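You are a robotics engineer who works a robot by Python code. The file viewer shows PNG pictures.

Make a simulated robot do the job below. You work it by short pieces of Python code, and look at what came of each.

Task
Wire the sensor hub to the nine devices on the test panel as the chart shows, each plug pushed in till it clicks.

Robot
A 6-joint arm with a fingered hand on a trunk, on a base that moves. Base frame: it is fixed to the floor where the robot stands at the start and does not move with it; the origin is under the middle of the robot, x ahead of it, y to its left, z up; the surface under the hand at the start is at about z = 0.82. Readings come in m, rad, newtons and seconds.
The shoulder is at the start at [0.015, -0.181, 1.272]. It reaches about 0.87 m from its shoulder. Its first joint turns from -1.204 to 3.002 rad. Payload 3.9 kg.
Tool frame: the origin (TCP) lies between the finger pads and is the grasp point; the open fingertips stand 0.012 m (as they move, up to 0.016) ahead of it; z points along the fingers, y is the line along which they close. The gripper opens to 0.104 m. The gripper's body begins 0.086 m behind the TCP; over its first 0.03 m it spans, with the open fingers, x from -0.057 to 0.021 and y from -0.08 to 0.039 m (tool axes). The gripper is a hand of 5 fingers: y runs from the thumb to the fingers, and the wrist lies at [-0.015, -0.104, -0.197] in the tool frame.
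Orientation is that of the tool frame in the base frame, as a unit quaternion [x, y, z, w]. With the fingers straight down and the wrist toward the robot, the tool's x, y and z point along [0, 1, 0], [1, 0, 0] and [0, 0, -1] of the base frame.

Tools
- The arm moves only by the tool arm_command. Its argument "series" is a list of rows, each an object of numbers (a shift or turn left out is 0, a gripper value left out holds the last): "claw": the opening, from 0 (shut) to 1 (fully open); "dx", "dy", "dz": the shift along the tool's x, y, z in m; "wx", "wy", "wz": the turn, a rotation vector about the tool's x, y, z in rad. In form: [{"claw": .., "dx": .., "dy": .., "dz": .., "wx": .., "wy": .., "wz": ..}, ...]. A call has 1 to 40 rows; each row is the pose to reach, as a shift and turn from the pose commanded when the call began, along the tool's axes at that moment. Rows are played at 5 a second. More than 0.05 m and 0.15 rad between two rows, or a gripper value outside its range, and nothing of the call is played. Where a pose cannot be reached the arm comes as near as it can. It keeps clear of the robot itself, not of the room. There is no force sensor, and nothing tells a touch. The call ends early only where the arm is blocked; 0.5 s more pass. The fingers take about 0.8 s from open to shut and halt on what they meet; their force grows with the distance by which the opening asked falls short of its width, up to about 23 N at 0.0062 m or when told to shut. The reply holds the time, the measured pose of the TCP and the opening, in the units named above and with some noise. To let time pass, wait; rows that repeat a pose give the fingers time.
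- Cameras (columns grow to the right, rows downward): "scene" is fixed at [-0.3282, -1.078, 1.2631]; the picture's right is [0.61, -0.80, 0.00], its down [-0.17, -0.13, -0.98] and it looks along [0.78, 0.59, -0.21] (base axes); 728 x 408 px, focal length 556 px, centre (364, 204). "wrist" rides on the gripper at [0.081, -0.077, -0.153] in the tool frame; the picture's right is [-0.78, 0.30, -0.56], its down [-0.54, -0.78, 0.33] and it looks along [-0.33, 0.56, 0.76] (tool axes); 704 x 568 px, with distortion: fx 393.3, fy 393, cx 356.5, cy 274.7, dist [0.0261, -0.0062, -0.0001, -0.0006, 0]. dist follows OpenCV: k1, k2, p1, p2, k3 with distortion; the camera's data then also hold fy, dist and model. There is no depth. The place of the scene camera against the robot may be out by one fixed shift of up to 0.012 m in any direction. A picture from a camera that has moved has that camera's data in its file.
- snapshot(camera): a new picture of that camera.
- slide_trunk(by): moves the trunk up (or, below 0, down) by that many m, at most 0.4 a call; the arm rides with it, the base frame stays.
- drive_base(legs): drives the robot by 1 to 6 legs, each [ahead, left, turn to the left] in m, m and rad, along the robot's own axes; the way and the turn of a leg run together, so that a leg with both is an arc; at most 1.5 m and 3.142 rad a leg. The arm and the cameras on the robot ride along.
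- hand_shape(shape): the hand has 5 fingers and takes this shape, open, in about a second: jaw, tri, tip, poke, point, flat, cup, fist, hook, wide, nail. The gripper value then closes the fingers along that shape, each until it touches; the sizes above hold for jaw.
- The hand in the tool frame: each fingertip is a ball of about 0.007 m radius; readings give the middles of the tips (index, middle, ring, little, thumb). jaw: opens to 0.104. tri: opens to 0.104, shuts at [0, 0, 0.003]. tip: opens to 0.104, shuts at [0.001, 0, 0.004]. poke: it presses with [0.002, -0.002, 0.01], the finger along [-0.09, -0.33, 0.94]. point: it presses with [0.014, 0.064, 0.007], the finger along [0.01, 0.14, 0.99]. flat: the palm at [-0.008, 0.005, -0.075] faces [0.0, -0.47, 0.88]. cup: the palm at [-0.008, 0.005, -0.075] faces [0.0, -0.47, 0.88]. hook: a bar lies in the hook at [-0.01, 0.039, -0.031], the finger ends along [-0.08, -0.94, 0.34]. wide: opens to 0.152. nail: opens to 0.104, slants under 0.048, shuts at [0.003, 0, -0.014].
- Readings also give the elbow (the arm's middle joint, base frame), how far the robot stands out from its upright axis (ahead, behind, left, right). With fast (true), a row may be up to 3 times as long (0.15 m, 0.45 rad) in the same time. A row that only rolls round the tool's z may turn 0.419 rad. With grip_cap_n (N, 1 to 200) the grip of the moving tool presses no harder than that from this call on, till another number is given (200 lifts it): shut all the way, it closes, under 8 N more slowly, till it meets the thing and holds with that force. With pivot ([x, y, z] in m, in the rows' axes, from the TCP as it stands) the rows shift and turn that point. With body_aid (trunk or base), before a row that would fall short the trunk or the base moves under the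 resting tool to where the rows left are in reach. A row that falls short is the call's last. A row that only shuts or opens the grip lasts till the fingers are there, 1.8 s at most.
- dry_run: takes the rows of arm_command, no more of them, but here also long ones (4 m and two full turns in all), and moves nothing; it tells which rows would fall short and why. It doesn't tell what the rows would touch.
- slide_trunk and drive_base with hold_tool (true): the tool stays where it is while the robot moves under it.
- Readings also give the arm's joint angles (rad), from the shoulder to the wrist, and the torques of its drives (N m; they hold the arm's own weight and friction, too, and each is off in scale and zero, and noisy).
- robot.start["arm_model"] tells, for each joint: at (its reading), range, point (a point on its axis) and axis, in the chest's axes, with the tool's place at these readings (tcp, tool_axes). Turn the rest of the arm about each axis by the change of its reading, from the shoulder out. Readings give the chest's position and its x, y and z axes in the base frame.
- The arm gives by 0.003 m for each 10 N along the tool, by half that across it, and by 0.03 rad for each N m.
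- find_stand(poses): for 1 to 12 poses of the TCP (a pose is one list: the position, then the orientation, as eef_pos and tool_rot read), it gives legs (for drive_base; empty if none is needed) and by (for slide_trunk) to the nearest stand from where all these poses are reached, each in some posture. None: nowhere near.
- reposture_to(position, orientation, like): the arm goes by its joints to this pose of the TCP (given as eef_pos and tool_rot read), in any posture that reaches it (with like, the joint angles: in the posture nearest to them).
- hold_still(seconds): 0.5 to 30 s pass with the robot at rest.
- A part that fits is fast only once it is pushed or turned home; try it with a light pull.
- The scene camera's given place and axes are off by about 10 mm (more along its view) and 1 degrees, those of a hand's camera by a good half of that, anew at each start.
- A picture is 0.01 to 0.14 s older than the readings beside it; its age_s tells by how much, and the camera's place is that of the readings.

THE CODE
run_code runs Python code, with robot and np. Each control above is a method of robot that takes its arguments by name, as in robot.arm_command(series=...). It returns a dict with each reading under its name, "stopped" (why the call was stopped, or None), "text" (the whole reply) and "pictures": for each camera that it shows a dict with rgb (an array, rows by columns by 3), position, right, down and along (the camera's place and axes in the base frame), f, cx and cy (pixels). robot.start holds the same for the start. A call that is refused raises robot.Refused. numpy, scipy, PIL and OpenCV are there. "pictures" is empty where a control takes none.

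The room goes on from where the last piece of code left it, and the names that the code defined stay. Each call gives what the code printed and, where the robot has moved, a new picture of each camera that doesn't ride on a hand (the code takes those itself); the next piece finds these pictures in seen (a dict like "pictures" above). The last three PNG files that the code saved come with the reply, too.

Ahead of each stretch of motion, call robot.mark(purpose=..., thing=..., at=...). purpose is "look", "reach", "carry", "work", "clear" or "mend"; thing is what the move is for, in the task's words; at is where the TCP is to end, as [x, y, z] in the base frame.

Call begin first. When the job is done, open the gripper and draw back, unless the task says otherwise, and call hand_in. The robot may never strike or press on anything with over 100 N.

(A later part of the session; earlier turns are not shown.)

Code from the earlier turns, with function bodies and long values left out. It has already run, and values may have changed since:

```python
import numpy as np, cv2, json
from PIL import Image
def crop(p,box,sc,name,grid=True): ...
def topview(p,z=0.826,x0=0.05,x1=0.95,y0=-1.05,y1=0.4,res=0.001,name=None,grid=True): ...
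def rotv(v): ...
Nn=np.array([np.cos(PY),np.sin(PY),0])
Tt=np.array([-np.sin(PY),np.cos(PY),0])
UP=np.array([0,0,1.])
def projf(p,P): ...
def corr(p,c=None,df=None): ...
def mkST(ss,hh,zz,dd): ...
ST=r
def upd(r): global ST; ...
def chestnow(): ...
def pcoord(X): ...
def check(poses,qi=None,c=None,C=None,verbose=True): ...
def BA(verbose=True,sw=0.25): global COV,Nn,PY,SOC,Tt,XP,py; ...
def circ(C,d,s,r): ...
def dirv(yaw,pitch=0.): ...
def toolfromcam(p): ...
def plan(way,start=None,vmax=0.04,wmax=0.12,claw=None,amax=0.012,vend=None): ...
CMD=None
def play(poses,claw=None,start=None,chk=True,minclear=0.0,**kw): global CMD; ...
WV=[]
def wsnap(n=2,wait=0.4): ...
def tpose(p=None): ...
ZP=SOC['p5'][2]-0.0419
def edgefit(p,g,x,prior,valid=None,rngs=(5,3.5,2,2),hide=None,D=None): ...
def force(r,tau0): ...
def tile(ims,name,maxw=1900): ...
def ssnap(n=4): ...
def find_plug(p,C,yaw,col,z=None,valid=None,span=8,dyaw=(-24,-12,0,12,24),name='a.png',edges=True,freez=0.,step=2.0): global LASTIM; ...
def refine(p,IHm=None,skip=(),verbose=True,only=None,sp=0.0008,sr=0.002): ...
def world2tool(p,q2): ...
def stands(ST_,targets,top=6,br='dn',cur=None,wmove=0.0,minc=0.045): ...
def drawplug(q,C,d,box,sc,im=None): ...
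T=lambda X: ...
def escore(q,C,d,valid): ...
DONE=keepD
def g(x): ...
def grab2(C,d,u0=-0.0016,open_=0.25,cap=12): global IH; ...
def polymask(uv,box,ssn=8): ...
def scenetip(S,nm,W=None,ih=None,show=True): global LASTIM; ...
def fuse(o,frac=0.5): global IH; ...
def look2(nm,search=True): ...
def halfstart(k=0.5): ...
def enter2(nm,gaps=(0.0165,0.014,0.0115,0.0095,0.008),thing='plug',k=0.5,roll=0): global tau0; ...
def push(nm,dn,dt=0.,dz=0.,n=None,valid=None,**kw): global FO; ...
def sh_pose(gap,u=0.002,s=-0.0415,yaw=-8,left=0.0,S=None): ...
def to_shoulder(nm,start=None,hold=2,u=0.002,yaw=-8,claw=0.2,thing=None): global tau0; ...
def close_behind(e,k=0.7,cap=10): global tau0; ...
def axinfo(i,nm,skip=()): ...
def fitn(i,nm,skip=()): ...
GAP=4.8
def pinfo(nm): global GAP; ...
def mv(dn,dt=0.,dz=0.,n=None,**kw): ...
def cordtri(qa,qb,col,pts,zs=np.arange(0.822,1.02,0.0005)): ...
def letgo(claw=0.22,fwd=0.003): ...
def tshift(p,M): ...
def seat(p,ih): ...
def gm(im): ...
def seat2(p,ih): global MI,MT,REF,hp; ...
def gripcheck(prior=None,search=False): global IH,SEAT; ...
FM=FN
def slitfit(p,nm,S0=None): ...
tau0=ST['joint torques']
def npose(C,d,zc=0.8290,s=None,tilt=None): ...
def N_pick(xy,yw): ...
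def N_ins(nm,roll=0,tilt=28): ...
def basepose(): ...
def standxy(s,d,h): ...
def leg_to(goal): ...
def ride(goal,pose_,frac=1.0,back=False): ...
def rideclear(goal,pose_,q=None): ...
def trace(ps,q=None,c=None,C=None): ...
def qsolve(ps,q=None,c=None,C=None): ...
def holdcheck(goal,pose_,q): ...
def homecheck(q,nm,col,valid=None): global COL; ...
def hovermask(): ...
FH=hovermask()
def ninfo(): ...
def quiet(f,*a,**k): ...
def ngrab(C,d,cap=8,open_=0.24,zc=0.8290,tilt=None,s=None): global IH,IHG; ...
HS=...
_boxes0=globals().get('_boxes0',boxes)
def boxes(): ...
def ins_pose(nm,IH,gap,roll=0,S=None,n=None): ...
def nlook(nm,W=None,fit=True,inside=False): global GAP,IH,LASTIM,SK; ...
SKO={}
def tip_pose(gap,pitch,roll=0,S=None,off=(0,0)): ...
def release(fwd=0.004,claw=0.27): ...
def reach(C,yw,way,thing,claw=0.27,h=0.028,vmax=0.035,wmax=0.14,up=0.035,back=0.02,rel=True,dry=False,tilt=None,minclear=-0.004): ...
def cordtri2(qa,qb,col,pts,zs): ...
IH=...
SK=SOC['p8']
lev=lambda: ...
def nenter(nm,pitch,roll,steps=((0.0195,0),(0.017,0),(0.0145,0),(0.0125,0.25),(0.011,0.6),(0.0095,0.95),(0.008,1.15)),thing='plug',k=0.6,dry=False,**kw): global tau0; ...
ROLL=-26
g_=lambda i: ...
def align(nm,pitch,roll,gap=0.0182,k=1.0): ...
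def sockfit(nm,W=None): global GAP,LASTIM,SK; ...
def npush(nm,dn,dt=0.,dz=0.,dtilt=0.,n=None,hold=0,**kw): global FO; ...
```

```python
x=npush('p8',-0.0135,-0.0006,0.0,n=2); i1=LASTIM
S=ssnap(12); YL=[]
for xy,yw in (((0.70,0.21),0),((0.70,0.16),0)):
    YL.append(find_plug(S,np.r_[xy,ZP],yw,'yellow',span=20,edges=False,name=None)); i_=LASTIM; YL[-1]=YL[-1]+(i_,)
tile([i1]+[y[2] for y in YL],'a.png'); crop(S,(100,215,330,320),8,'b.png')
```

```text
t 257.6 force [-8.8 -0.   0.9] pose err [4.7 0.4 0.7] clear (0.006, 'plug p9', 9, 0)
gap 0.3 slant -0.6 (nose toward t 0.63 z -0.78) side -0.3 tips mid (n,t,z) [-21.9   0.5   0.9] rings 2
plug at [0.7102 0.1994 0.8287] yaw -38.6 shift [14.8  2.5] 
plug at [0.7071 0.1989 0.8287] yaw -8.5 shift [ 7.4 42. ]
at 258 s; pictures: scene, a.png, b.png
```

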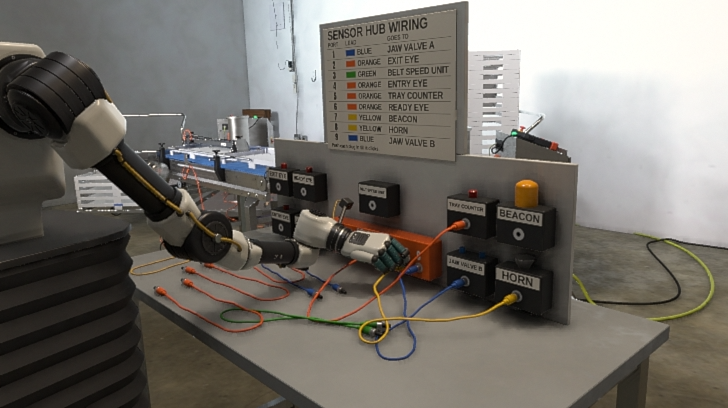

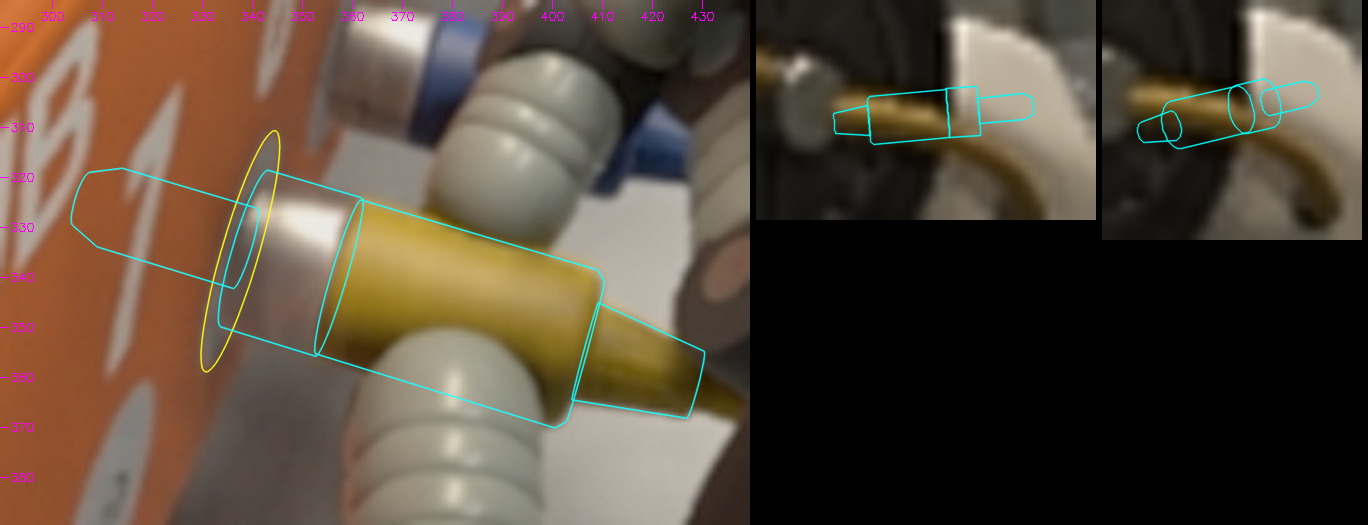

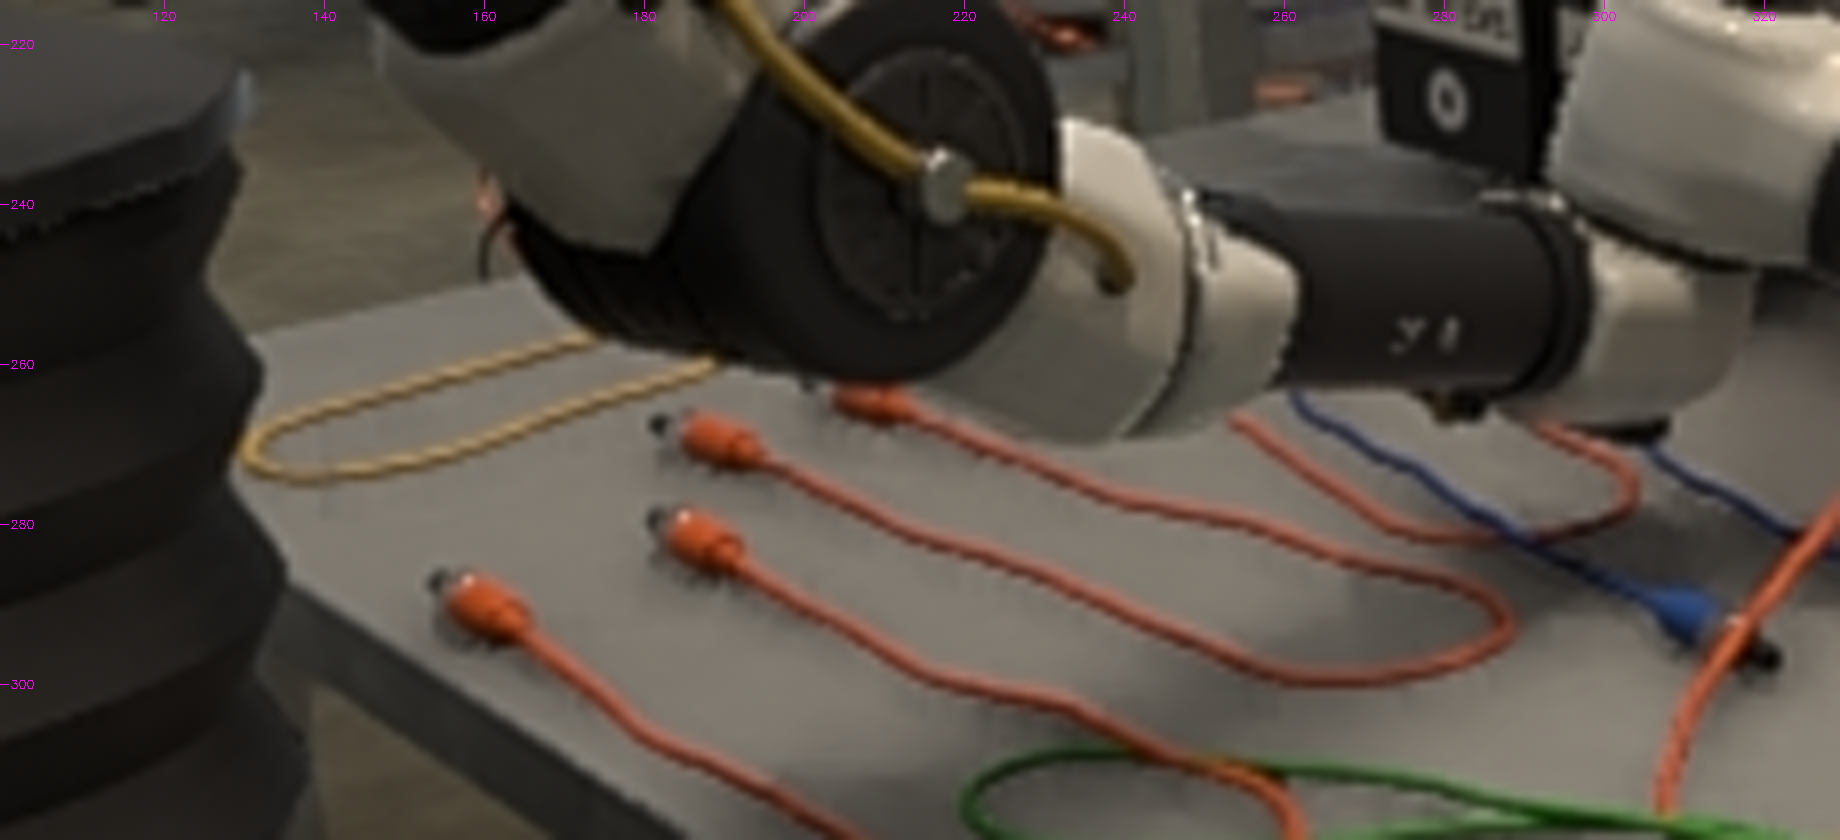

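```python
import inspect,time
if 'p8' not in DONE: DONE.append('p8')
print(DONE)
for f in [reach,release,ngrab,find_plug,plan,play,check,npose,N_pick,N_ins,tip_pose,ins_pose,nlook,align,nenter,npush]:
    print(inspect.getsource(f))
```

```text
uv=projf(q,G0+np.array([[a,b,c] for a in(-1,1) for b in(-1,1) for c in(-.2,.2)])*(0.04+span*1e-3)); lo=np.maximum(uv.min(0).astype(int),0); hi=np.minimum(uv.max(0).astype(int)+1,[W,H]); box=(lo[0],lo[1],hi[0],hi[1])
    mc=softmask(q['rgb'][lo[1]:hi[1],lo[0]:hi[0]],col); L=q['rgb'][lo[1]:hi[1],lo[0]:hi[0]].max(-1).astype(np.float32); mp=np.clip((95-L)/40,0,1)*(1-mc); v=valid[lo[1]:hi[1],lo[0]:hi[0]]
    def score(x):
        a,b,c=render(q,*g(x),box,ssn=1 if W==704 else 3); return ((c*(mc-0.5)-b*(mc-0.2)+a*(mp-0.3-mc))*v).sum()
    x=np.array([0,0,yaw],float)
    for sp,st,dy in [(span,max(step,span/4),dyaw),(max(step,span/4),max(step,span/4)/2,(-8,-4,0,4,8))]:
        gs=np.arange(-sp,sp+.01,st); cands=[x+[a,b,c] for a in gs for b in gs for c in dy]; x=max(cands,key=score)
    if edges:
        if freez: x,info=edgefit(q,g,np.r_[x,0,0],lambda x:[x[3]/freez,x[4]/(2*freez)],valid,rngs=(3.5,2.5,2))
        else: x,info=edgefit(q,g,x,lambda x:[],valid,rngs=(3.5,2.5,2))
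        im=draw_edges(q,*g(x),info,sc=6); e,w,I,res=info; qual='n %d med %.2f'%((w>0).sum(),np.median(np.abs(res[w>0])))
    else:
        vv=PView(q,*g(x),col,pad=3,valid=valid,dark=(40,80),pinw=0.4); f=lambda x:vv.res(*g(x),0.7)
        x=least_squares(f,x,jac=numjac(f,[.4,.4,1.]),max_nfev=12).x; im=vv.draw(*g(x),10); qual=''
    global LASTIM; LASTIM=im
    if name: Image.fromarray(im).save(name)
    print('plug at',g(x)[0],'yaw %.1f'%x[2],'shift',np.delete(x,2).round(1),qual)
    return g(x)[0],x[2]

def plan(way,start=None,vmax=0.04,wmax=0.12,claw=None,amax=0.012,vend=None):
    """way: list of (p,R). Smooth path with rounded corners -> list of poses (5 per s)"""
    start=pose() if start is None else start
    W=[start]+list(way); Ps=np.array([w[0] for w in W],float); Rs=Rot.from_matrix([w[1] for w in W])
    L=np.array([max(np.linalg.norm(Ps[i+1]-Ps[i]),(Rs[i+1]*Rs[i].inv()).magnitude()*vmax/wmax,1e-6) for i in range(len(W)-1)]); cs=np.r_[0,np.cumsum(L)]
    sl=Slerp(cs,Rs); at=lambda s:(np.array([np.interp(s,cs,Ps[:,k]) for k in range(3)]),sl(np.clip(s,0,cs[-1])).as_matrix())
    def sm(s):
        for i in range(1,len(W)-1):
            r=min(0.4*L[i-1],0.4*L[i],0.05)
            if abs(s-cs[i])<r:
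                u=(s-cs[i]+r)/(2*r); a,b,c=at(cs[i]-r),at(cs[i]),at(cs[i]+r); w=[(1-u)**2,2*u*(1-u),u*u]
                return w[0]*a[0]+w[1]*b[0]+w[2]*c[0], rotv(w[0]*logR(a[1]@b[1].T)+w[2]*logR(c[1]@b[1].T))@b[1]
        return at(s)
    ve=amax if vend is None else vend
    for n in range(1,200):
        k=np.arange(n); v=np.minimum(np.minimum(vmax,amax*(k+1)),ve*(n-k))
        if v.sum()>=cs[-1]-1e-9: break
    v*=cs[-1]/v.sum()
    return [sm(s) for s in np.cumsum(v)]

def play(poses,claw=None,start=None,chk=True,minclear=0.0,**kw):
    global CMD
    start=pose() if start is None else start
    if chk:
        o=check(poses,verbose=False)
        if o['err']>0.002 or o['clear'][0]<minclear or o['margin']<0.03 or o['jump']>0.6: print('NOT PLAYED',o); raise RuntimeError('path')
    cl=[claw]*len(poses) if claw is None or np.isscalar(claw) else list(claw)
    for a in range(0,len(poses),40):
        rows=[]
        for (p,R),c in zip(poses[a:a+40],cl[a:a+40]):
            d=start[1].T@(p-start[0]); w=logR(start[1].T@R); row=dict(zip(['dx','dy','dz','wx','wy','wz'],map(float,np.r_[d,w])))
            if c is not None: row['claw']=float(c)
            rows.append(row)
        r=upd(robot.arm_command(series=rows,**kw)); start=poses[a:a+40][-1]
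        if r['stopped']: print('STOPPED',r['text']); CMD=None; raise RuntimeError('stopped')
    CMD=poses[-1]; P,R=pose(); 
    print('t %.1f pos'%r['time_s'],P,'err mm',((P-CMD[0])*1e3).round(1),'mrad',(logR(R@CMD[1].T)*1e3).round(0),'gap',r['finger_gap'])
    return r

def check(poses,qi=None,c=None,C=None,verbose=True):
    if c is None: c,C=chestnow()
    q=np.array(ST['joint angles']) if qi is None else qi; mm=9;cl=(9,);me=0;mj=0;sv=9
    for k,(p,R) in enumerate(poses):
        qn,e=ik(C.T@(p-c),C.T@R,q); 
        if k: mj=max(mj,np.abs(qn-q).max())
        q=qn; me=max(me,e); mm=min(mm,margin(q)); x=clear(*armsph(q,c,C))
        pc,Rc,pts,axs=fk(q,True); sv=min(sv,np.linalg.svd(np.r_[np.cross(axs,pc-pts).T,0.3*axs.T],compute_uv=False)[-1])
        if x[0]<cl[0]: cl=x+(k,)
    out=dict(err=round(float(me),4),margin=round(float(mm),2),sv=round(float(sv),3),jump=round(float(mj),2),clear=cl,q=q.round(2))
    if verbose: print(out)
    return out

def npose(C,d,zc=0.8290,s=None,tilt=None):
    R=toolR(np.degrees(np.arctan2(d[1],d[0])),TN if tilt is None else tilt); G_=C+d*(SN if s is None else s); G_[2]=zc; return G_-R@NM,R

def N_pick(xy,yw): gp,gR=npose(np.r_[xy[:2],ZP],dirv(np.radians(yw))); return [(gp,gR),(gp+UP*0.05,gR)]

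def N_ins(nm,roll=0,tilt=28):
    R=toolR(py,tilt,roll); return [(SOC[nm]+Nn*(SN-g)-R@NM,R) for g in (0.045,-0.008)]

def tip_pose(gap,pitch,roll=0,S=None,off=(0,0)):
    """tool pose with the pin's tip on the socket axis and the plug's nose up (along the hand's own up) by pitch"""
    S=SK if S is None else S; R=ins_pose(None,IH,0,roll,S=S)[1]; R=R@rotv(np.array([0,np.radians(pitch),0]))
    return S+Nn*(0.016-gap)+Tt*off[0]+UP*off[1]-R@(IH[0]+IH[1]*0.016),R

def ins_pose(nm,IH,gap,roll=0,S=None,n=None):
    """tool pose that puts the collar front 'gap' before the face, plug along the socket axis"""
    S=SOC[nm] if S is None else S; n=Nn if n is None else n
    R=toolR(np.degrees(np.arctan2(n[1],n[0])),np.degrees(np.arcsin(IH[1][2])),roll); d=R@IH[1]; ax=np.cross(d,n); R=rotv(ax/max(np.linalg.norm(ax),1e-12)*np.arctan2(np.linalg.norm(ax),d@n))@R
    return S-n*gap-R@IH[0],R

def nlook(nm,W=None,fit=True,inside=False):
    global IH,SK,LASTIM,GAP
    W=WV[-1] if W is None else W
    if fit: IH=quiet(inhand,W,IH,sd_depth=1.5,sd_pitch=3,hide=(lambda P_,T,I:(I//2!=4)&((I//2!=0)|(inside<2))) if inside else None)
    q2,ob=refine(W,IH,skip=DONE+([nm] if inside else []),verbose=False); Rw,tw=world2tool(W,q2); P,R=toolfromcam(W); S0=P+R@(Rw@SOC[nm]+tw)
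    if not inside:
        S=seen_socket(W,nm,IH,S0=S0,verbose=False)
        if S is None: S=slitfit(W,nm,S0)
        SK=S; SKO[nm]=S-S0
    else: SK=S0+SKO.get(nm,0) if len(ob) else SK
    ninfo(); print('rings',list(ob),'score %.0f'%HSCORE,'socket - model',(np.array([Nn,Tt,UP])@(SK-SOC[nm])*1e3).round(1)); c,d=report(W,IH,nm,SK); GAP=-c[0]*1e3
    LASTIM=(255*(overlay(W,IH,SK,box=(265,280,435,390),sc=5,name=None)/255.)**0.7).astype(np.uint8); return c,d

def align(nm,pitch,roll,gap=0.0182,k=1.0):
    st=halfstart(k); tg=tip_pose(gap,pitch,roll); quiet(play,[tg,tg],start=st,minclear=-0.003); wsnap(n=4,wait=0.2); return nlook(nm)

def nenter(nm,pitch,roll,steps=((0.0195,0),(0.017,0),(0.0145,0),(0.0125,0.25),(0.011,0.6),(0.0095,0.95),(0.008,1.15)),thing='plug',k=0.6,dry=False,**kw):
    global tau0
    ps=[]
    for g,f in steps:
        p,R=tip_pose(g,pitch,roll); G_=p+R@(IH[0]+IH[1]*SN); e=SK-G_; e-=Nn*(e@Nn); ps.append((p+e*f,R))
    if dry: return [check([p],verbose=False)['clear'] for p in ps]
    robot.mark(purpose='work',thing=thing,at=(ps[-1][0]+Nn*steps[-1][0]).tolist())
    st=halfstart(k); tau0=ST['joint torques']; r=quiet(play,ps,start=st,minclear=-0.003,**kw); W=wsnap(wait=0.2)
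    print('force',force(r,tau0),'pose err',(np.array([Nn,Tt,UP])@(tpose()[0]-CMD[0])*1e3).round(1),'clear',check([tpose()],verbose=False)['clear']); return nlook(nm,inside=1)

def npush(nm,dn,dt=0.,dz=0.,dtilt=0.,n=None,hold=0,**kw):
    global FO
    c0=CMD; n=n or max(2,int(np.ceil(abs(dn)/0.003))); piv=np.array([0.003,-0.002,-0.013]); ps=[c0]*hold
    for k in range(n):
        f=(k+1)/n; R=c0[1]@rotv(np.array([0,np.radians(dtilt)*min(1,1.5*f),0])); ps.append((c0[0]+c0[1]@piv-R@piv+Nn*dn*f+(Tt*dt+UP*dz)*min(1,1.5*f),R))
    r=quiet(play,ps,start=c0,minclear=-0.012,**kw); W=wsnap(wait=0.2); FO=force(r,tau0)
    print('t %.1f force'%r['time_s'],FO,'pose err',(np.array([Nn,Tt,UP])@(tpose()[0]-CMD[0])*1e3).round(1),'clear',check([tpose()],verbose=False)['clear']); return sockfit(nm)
at 258 s; pictures: none, as the robot has not moved
```

```python
S=ssnap(); Image.fromarray(S['rgb']).resize((1456,816),Image.BICUBIC).save('s.png')
im=topview(corr(S),x0=0.25,x1=0.9,y0=-0.8,y1=0.35,name='tv.png')
W=wsnap(); Image.fromarray(W['rgb']).save('w.png')
print(basepose(),tpose()[0],ST['joint angles'],chestnow()[0])
for k,v in SOC.items(): print(k,v.round(4),pcoord(v).round(3))
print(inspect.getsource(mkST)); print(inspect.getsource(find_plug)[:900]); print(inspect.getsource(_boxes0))
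```

```text
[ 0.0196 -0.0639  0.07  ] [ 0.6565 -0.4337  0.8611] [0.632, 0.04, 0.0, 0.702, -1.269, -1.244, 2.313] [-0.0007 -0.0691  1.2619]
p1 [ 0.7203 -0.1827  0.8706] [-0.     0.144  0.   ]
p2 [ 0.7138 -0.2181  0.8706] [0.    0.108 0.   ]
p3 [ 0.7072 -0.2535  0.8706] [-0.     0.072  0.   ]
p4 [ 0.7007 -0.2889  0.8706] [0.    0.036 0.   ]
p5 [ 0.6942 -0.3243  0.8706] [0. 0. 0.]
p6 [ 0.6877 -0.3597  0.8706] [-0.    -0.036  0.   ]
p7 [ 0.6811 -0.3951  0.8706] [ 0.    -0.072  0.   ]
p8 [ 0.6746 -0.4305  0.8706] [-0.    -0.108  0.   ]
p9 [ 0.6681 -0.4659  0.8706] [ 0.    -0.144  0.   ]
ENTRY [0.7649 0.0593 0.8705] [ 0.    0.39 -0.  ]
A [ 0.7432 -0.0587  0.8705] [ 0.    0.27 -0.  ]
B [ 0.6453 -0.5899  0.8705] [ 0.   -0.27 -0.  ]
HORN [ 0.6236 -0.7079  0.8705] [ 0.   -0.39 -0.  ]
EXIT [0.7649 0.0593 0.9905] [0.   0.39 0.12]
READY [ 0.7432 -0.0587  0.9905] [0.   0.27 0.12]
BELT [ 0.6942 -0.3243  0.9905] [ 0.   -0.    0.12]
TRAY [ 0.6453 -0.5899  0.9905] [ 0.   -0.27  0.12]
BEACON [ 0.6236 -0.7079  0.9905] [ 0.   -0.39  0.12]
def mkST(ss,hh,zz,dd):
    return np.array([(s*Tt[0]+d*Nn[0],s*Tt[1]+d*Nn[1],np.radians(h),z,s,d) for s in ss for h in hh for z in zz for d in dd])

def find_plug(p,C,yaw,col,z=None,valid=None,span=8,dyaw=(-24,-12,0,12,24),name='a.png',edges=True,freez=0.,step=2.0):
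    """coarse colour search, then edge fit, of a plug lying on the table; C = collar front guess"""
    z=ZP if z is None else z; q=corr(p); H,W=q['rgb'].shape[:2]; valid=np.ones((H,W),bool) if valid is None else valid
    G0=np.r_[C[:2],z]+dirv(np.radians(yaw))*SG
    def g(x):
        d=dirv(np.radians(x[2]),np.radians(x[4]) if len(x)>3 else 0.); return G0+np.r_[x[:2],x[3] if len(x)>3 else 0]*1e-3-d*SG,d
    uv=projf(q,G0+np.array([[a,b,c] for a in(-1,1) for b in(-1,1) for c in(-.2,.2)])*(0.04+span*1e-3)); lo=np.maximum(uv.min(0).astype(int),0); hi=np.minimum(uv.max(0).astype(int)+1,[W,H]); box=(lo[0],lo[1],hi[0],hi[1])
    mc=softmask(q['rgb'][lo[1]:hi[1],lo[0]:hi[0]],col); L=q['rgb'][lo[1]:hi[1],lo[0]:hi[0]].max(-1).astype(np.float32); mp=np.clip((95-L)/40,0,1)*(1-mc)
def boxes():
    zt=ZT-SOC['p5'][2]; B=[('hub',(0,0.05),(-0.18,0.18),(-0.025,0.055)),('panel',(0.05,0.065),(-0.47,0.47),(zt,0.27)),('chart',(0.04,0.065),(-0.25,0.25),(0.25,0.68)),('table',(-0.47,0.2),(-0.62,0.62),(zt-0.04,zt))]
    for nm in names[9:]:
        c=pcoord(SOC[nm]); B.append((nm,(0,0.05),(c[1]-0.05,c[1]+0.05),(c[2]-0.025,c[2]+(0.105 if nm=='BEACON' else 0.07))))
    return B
at 258 s; pictures: s.png, tv.png, w.png
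```

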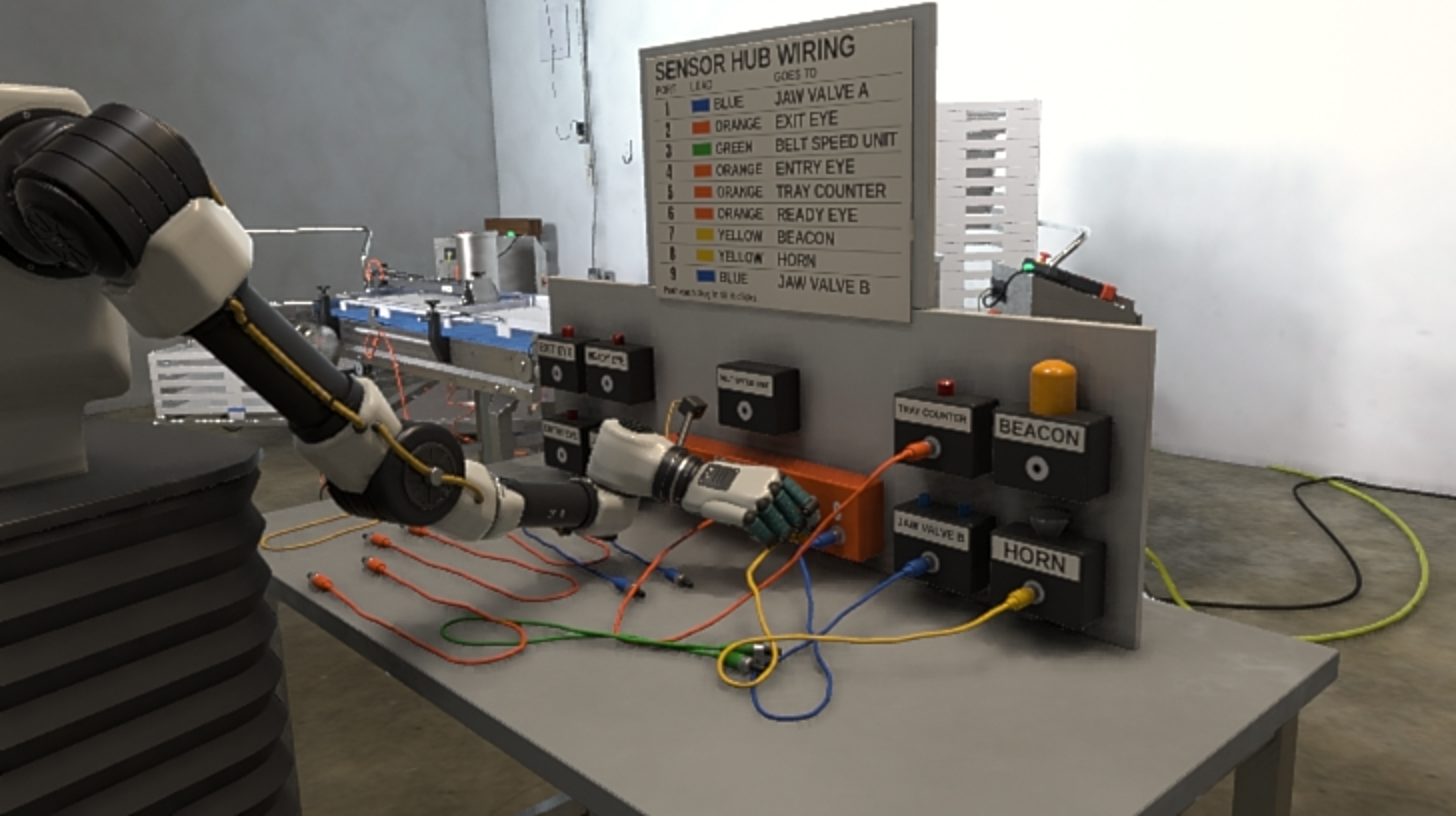

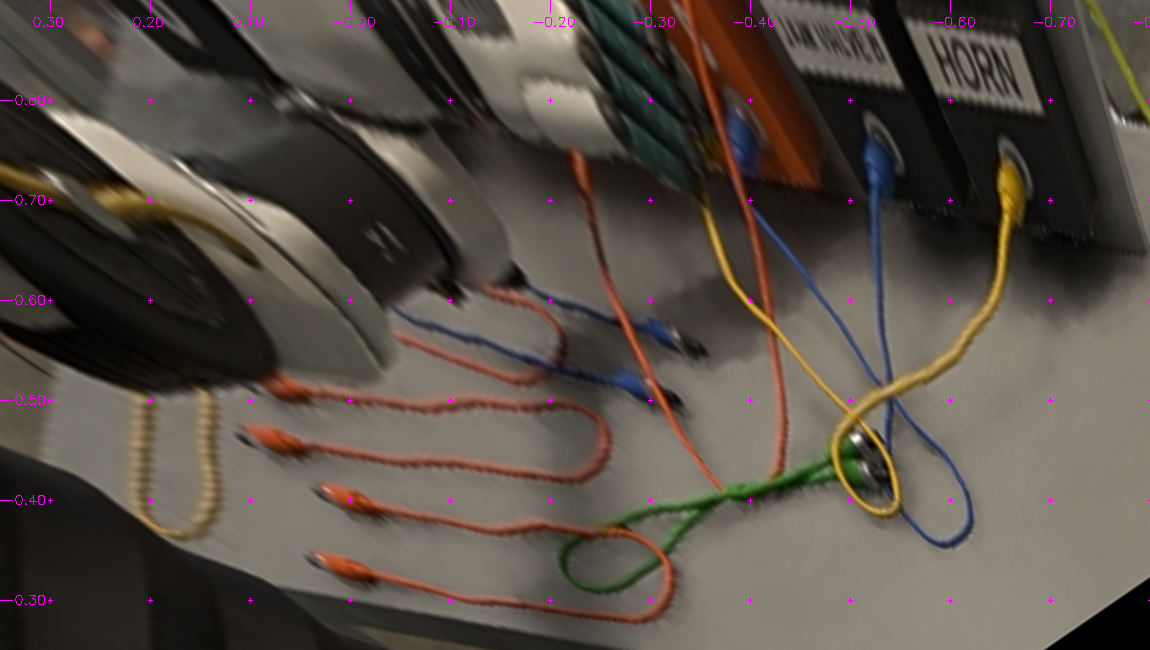

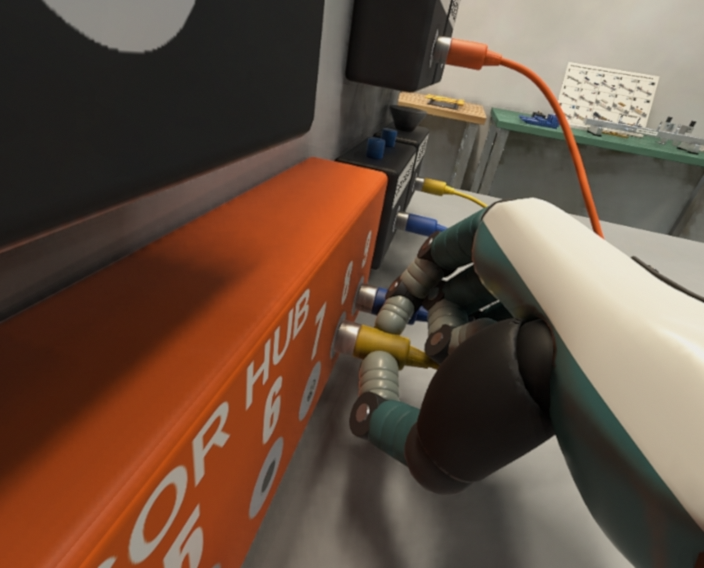

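```python
G=mkST(np.arange(-0.35,0.42,0.025),np.arange(-20,61,4),[-0.01,-0.05,0.03],[0.02,-0.02,-0.06])
print(len(G))
pick1=N_pick((0.70,0.16),0); pick2=N_pick((0.70,0.21),0)
ins7=N_ins('p7',-26,27)+N_ins('p7',-26,34)[1:]
print('pick1+p7'); stands(G,pick1+ins7,top=5)
print('pick1'); stands(G,pick1,top=6,cur=(-0.05,0.02,4,-0.01),wmove=0.5,minc=0.03)
print('p7'); stands(G,ins7,top=6,cur=(0.1,0.02,20,-0.01),wmove=0.3,minc=0.03)
```

```text
5859
pick1+p7
s 0.08 d -0.02 h 40 z -0.01 margins [0.41 0.39 0.43 0.5  0.45] clear [0.06 0.11 0.04 0.03 0.02]
s 0.15 d 0.02 h 36 z 0.03 margins [0.38 0.38 0.4  0.49 0.38] clear [0.06 0.11 0.04 0.03 0.02]
s 0.20 d 0.02 h 32 z 0.03 margins [0.38 0.38 0.46 0.39 0.4 ] clear [0.06 0.11 0.04 0.03 0.02]
s 0.13 d -0.02 h 36 z -0.01 margins [0.4  0.39 0.49 0.46 0.49] clear [0.06 0.11 0.03 0.03 0.02]
s 0.10 d -0.06 h 36 z -0.05 margins [0.42 0.4  0.48 0.41 0.47] clear [0.06 0.11 0.03 0.03 0.02]
pick1
s 0.38 d -0.06 h 24 z 0.03 margins [0.61 0.63] clear [0.06 0.11]
s 0.33 d -0.06 h 28 z 0.03 margins [0.59 0.59] clear [0.06 0.11]
s 0.40 d -0.06 h 24 z 0.03 margins [0.65 0.63] clear [0.06 0.11]
s 0.35 d -0.06 h 28 z 0.03 margins [0.63 0.58] clear [0.06 0.11]
s 0.40 d -0.06 h 20 z 0.03 margins [0.58 0.6 ] clear [0.06 0.11]
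s 0.25 d -0.06 h 32 z 0.03 margins [0.54 0.55] clear [0.06 0.11]
p7
s 0.13 d 0.02 h 20 z -0.01 margins [0.61 0.6  0.64] clear [0.03 0.03 0.02]
s 0.08 d 0.02 h 16 z -0.01 margins [0.61 0.6  0.64] clear [0.03 0.03 0.02]
s 0.10 d 0.02 h 20 z -0.01 margins [0.58 0.62 0.66] clear [0.03 0.03 0.02]
s 0.10 d 0.02 h 16 z -0.01 margins [0.63 0.58 0.63] clear [0.03 0.03 0.02]
s 0.15 d 0.02 h 24 z -0.01 margins [0.59 0.59 0.62] clear [0.03 0.03 0.02]
s 0.10 d 0.02 h 8 z -0.05 margins [0.65 0.64 0.68] clear [0.03 0.03 0.02]
at 258 s; pictures: none, as the robot has not moved
```

```python
print({k:v for k,v in ST.items() if k not in('pictures','text')})
G=mkST(np.arange(-0.05,0.32,0.0125),np.arange(10,51,2),[-0.01],[0.02,0.0,-0.02])
pick2b=N_pick((0.70,0.21),0)
stands(G,pick1+ins7,top=6,minc=0.02)
insB=N_ins('BEACON',0,27)+N_ins('BEACON',0,34)[1:]
G2=mkST(np.arange(-0.55,0.1,0.025),np.arange(-30,51,4),[-0.01,0.03],[0.02,-0.02])
print('BEACON'); stands(G2,insB,top=6,cur=(0.15,0.02,32,-0.01),wmove=0.5,minc=0.03)
```

```text
{'stopped': None, 'time_s': 257.6, 'eef_pos': [0.656, -0.4332, 0.8624], 'tool_rot': [0.933, -0.026, 0.265, 0.242], 'finger_gap': 0.0054, 'shape': 'nail', 'fingertips': [[0.0028, 0.0093, -0.0123], [-0.0084, -0.0019, -0.0592], [-0.025, -0.0045, -0.0646], [-0.0377, -0.006, -0.0711], [0.003, -0.0128, -0.0142]], 'joint angles': [0.632, 0.04, 0.0, 0.702, -1.269, -1.244, 2.313], 'joint torques': [13.64, 0.89, -0.21, 5.87, -0.94, -1.53, -0.22], 'elbow': [0.2608, -0.2398, 1.0079], "joints allow a turn about the tool's z of": [0.873, -1.396], 'trunk travel left (down, up)': [-0.365, 0.092], 'robot x, y, heading': [0.0196, -0.0639, 0.07], 'stands out': [0.623, 0.314, 0.292, 0.444], 'chest position': [-0.0007, -0.0691, 1.2619], 'chest axes': [[0.9972, 0.0698, -0.0268], [-0.0697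, 0.9976, 0.0027], [0.027, -0.0009, 0.9996]]}
s 0.07 d -0.02 h 40 z -0.01 margins [0.41 0.39 0.43 0.5  0.45] clear [0.06 0.11 0.04 0.03 0.02]
s 0.10 d -0.02 h 38 z -0.01 margins [0.4  0.39 0.46 0.49 0.47] clear [0.06 0.11 0.04 0.03 0.02]
s 0.15 d -0.02 h 34 z -0.01 margins [0.4  0.39 0.52 0.43 0.48] clear [0.06 0.1  0.03 0.03 0.02]
s 0.09 d -0.02 h 38 z -0.01 margins [0.39 0.39 0.46 0.5  0.49] clear [0.06 0.11 0.04 0.03 0.02]
s 0.12 d -0.02 h 36 z -0.01 margins [0.4  0.39 0.49 0.46 0.49] clear [0.06 0.11 0.03 0.03 0.02]
s 0.16 d -0.02 h 34 z -0.01 margins [0.41 0.39 0.5  0.41 0.45] clear [0.06 0.1  0.03 0.03 0.02]
BEACON
s -0.12 d 0.02 h 10 z 0.03 margins [0.59 0.6  0.68] clear [0.12 0.07 0.08]
s -0.12 d 0.02 h 14 z 0.03 margins [0.56 0.6  0.65] clear [0.12 0.07 0.08]
s -0.10 d 0.02 h 6 z -0.01 margins [0.55 0.59 0.68] clear [0.11 0.06 0.08]
s -0.10 d 0.02 h 10 z -0.01 margins [0.54 0.59 0.65] clear [0.12 0.06 0.08]
s -0.12 d 0.02 h 6 z 0.03 margins [0.61 0.57 0.67] clear [0.12 0.06 0.08]
s -0.07 d 0.02 h 10 z -0.01 margins [0.53 0.54 0.6 ] clear [0.12 0.06 0.08]
at 258 s; pictures: none, as the robot has not moved
```

```python
print(robot.start['stands out'])
goal=standxy(0.15,-0.02,34); print(leg_to(goal))
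gp,gR=npose(np.array([0.70,0.16,ZP]),dirv(0.))
c0,a,p0,cl=release(); first=(a[0]-Nn*0.02-a[1][:,2]*0.035,a[1])
for dx,dz in [(-0.04,0.10),(-0.06,0.10),(-0.08,0.12),(-0.10,0.12)]:
    pre=ride(goal,(gp+np.array([dx,0,dz]),gR),back=True)
    ps=plan([first,pre],start=a,vmax=0.035,wmax=0.14); o=check(p0+ps,verbose=False); print(dx,dz,pre[0].round(3),len(ps),o,rideclear(goal,pre,o['q']))
```

```text
[0.553, 0.284, 0.284, 0.539]
[0.05927541892119128, 0.20963972870400457, 0.5234119456780721]
-0.04 0.1 [ 0.572 -0.372  0.916] 8 {'err': 0.0, 'margin': 0.23, 'sv': 0.069, 'jump': 0.15, 'clear': (0.005, 'plug p9', 9, 0), 'q': array([ 0.54, -0.06,  0.  ,  1.31, -0.87, -1.77,  2.15])} (0.068, 'READY', 0)
-0.06 0.1 [ 0.554 -0.362  0.916] 8 {'err': 0.0, 'margin': 0.21, 'sv': 0.069, 'jump': 0.15, 'clear': (0.005, 'plug p9', 9, 0), 'q': array([ 0.49, -0.09,  0.  ,  1.39, -0.9 , -1.79,  2.13])} (0.087, 'READY', 0)
-0.08 0.12 [ 0.537 -0.352  0.936] 8 {'err': 0.0, 'margin': 0.16, 'sv': 0.069, 'jump': 0.16, 'clear': (0.005, 'plug p9', 9, 0), 'q': array([ 0.47, -0.12,  0.  ,  1.49, -0.95, -1.84,  2.07])} (0.09, 'table', 16)
-0.1 0.12 [ 0.52  -0.342  0.936] 8 {'err': 0.0, 'margin': 0.16, 'sv': 0.069, 'jump': 0.17, 'clear': (0.005, 'plug p9', 9, 0), 'q': array([ 0.42, -0.16,  0.  ,  1.56, -0.99, -1.85,  2.05])} (0.087, 'table', 16)
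at 258 s; pictures: none, as the robot has not moved
```

```python
pre=ride(goal,(gp+np.array([-0.04,0,0.10]),gR),back=True)
ps=plan([first,pre],start=a,vmax=0.035,wmax=0.14)
robot.mark(purpose='clear',thing='yellow plug in port 8',at=pre[0].tolist())
quiet(play,p0+ps,start=c0,claw=cl+[0.27]*len(ps),minclear=-0.004,grip_cap_n=12); Wc=wsnap(); Sc=ssnap()
robot.mark(purpose='reach',thing='second yellow lead',at=gp.tolist())
r=upd(robot.drive_base(legs=[leg_to(goal)])); print(r['stopped'],r['time_s'],basepose(),tpose()[0])
W=wsnap(); S=ssnap()
Image.fromarray(np.hstack([Wc['rgb'],W['rgb']])).save('w.png')
topview(corr(S),x0=0.25,x1=0.9,y0=-0.8,y1=0.35,name='tv.png');
topview(corr(W),x0=0.55,x1=0.8,y0=0.0,y1=0.3,res=0.0004,name='tw.png');
```

```text
None 263.0 [0.0081 0.1486 0.594 ] [ 0.5739 -0.3713  0.9151]
at 263 s; pictures: scene, w.png, tv.png, tw.png
```

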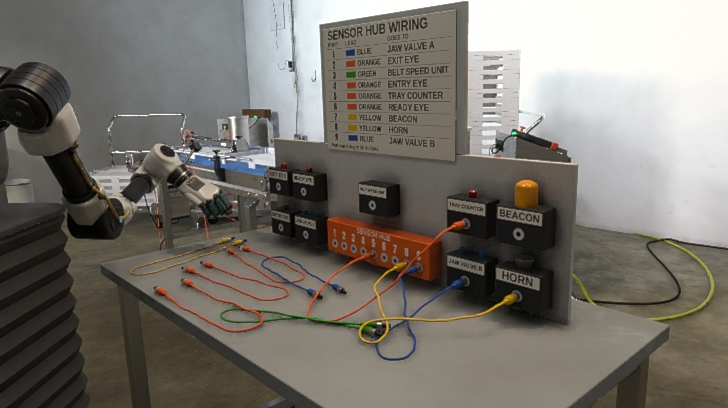

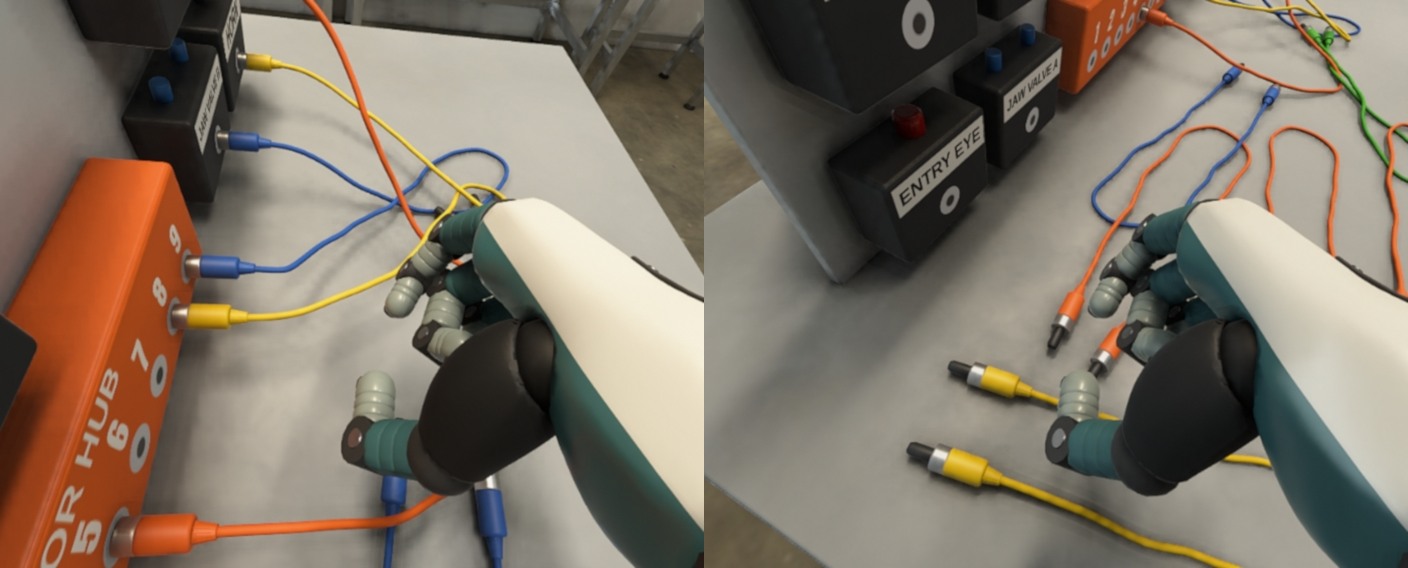

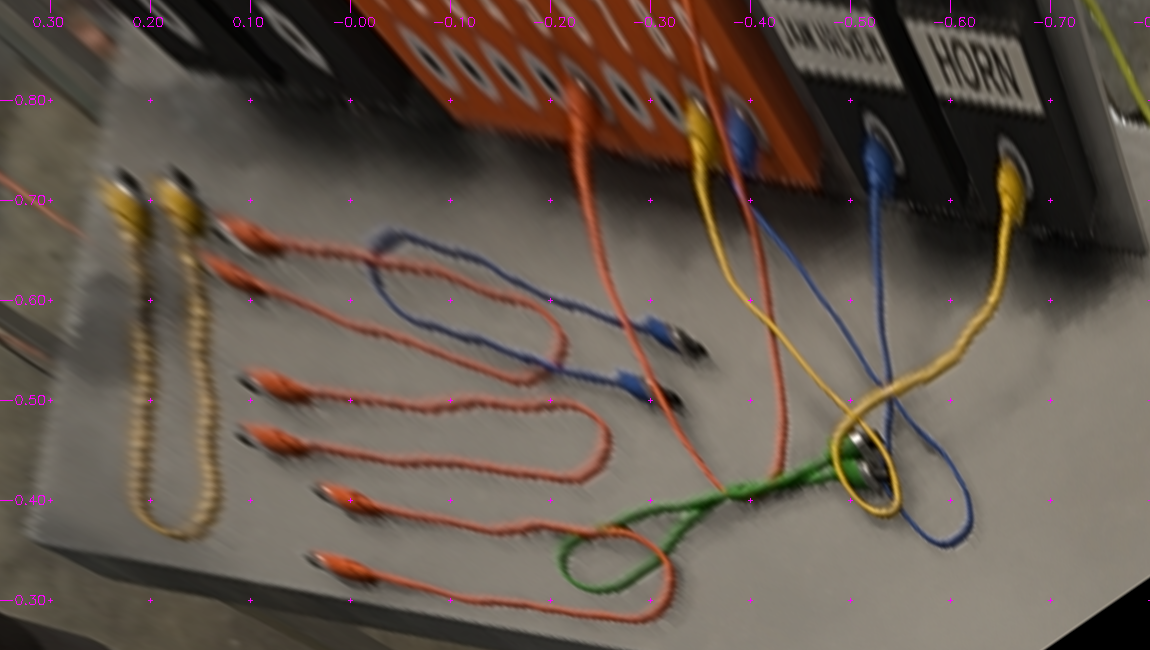

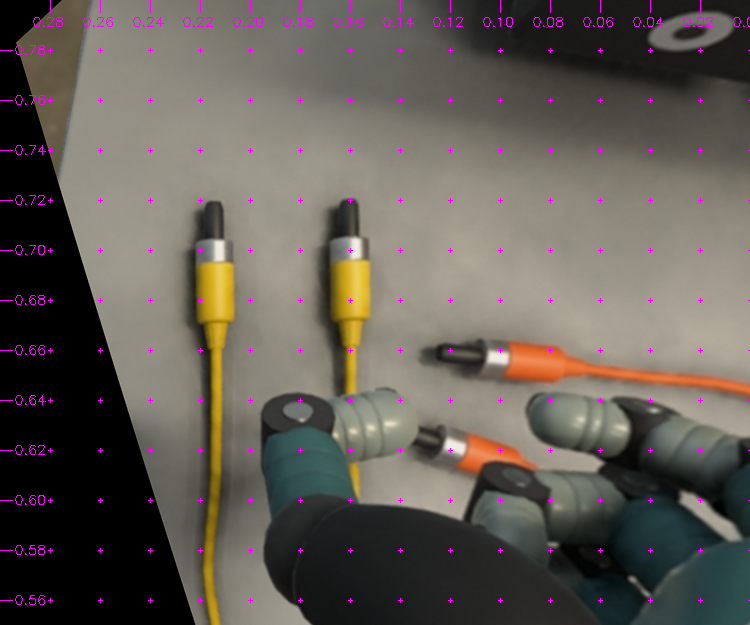

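```python
COL='yellow'
C1,yw1=find_plug(W,np.array([0.704,0.161,ZP]),0,'yellow',span=6,name=None,valid=FH); i1=LASTIM
C2,yw2=find_plug(W,np.array([0.704,0.215,ZP]),0,'yellow',span=6,name=None,valid=FH); i2=LASTIM
Oa1=find_plug(W,np.array([0.658,0.107,ZP]),85,'orange',span=6,name=None,valid=FH); i3=LASTIM
def handclear(pose_,C,yw):
    X=pose_[0]+HS[:,:3]@pose_[1].T; d=dirv(np.radians(yw)); out=[]
    for s0,s1,r in [(0,0.016,0.004),(-0.032,0,0.0072),(-0.042,-0.032,0.004)]:
        s=np.clip((X-C)@d,s0,s1); dist=np.linalg.norm(X-C-s[:,None]*d,axis=1)-HS[:,3]-r; out.append((round(dist.min()*1e3,1),int(dist.argmin())))
    return out
gp,gR=npose(C1,dirv(np.radians(yw1)),zc=0.828)
print(handclear((gp,gR),*Oa1),handclear((gp,gR),np.array([0.622,0.122,ZP]),72),handclear((gp,gR),C2,yw2)); print((HS*1e3).round(0))
```

```text
plug at [0.7033 0.1613 0.8287] yaw 1.2 shift [-0.7 -0.2] n 106 med 0.20
plug at [0.7024 0.2147 0.8287] yaw 1.1 shift [-1.6 -0.7] n 110 med 0.18
plug at [0.6575 0.1107 0.8287] yaw 83.7 shift [-1.   3.7] n 96 med 0.20
[(np.float64(-5.4), 12), (np.float64(6.9), 12), (np.float64(34.3), 10)] [(np.float64(-11.2), 3), (np.float64(0.7), 3), (np.float64(35.9), 3)] [(np.float64(22.2), 11), (np.float64(2.6), 11), (np.float64(5.9), 11)]
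[[  81.  -77. -153.   20.]
 [   0.  -45.  -60.   16.]
 [   6.   35.  -60.   16.]
 [ -44.   20.  -40.   10.]
 [ -28.   20.  -28.    9.]
 [ -45.   10.  -80.   16.]
 [ -15.  -30. -110.   40.]
 [ -15.  -70. -153.   45.]
 [ -15. -104. -197.   55.]
 [   4.   30.  -19.    8.]
 [   6.   44.  -40.    9.]
 [   2.  -36.  -23.    9.]
 [ -12.   28.  -26.    8.]]
at 263 s; pictures: none, as the robot has not moved
```

```python
Oa2=find_plug(W,np.array([0.622,0.122,ZP]),72,'orange',span=6,name=None,valid=FH)
d1=dirv(np.radians(yw1)); lf=np.cross(UP,d1)
for off in (0,0.004,0.007): 
    g=(gp+lf*off,gR); print(off,handclear(g,*Oa1)[0],handclear(g,*Oa2)[0],handclear(g,C2,yw2)[1])
st=tpose(); ps=plan([(gp+lf*0.006+UP*0.055+np.array([-0.01,0,0]),gR),(gp+lf*0.006+UP*0.026,gR)],start=st,vmax=0.03,wmax=0.14)
robot.mark(purpose='reach',thing='yellow plug for port 7',at=gp.tolist())
quiet(play,ps,start=st,claw=0.27,minclear=-0.004); W=wsnap()
C1,yw1=find_plug(W,C1,yw1,'yellow',span=4,name=None,valid=FH)
Image.fromarray(W['rgb']).save('w.png'); S=ssnap(); crop(S,(150,150,290,290),6,'s.png');
```

```text
plug at [0.6237 0.127  0.8287] yaw 71.7 shift [1.6 5. ] n 64 med 0.19
0 (np.float64(-5.4), 12) (np.float64(-11.7), 3) (np.float64(2.6), 11)
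0.004 (np.float64(-1.8), 12) (np.float64(-10.4), 3) (np.float64(-1.1), 11)
0.007 (np.float64(1.1), 12) (np.float64(-8.4), 3) (np.float64(-3.7), 11)
plug at [0.702  0.1651 0.8287] yaw 5.6 shift [-1.2  2.2] n 67 med 0.51
at 264 s; pictures: scene, w.png, s.png
```

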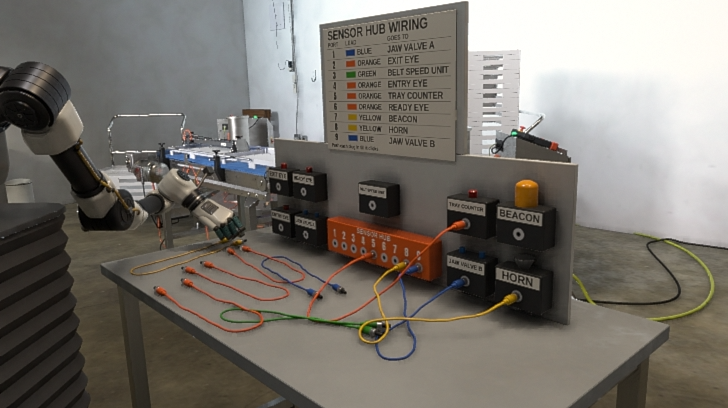

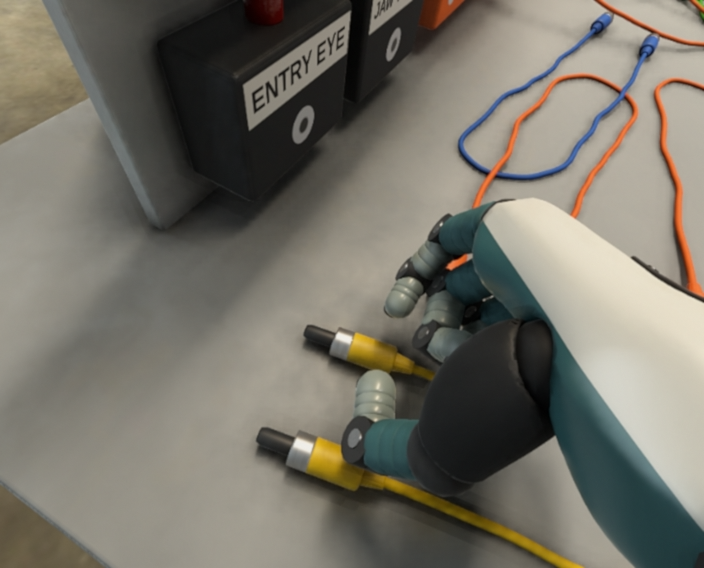

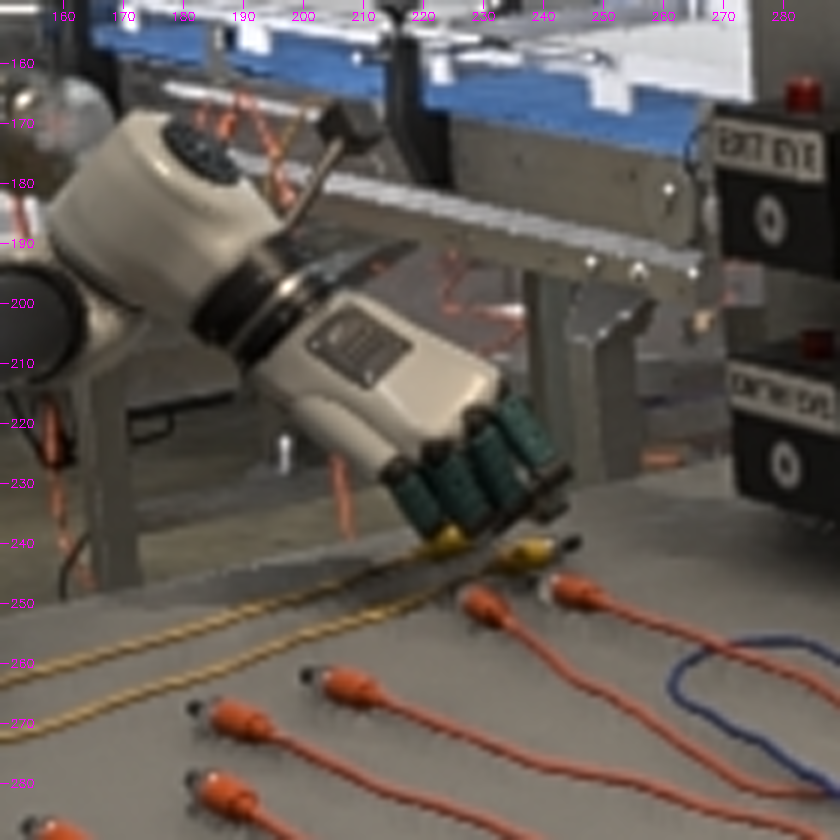

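```python
Ca,ya=find_plug(W,np.array([0.7033,0.1613,ZP]),1.2,'yellow',span=2,dyaw=(-4,0,4),step=1.0,name=None,valid=FH); i1=LASTIM
Cb,yb=find_plug(W,np.array([0.7033,0.1613,ZP]),1.2,'yellow',span=2,dyaw=(-4,0,4),step=1.0,name=None,valid=None); i2=LASTIM
im=W['rgb'].copy(); im[~FH]=im[~FH]//2+np.array([100,0,100],np.uint8)
Image.fromarray(im).save('w.png'); Image.fromarray(i1).save('a.png'); Image.fromarray(i2).save('b.png')
```

```text
plug at [0.702  0.1651 0.8287] yaw 5.5 shift [-1.2  2.2] n 68 med 0.48
plug at [0.702  0.1622 0.8287] yaw 1.0 shift [-1.3  1. ] n 109 med 0.31
at 264 s; pictures: w.png, a.png, b.png
```

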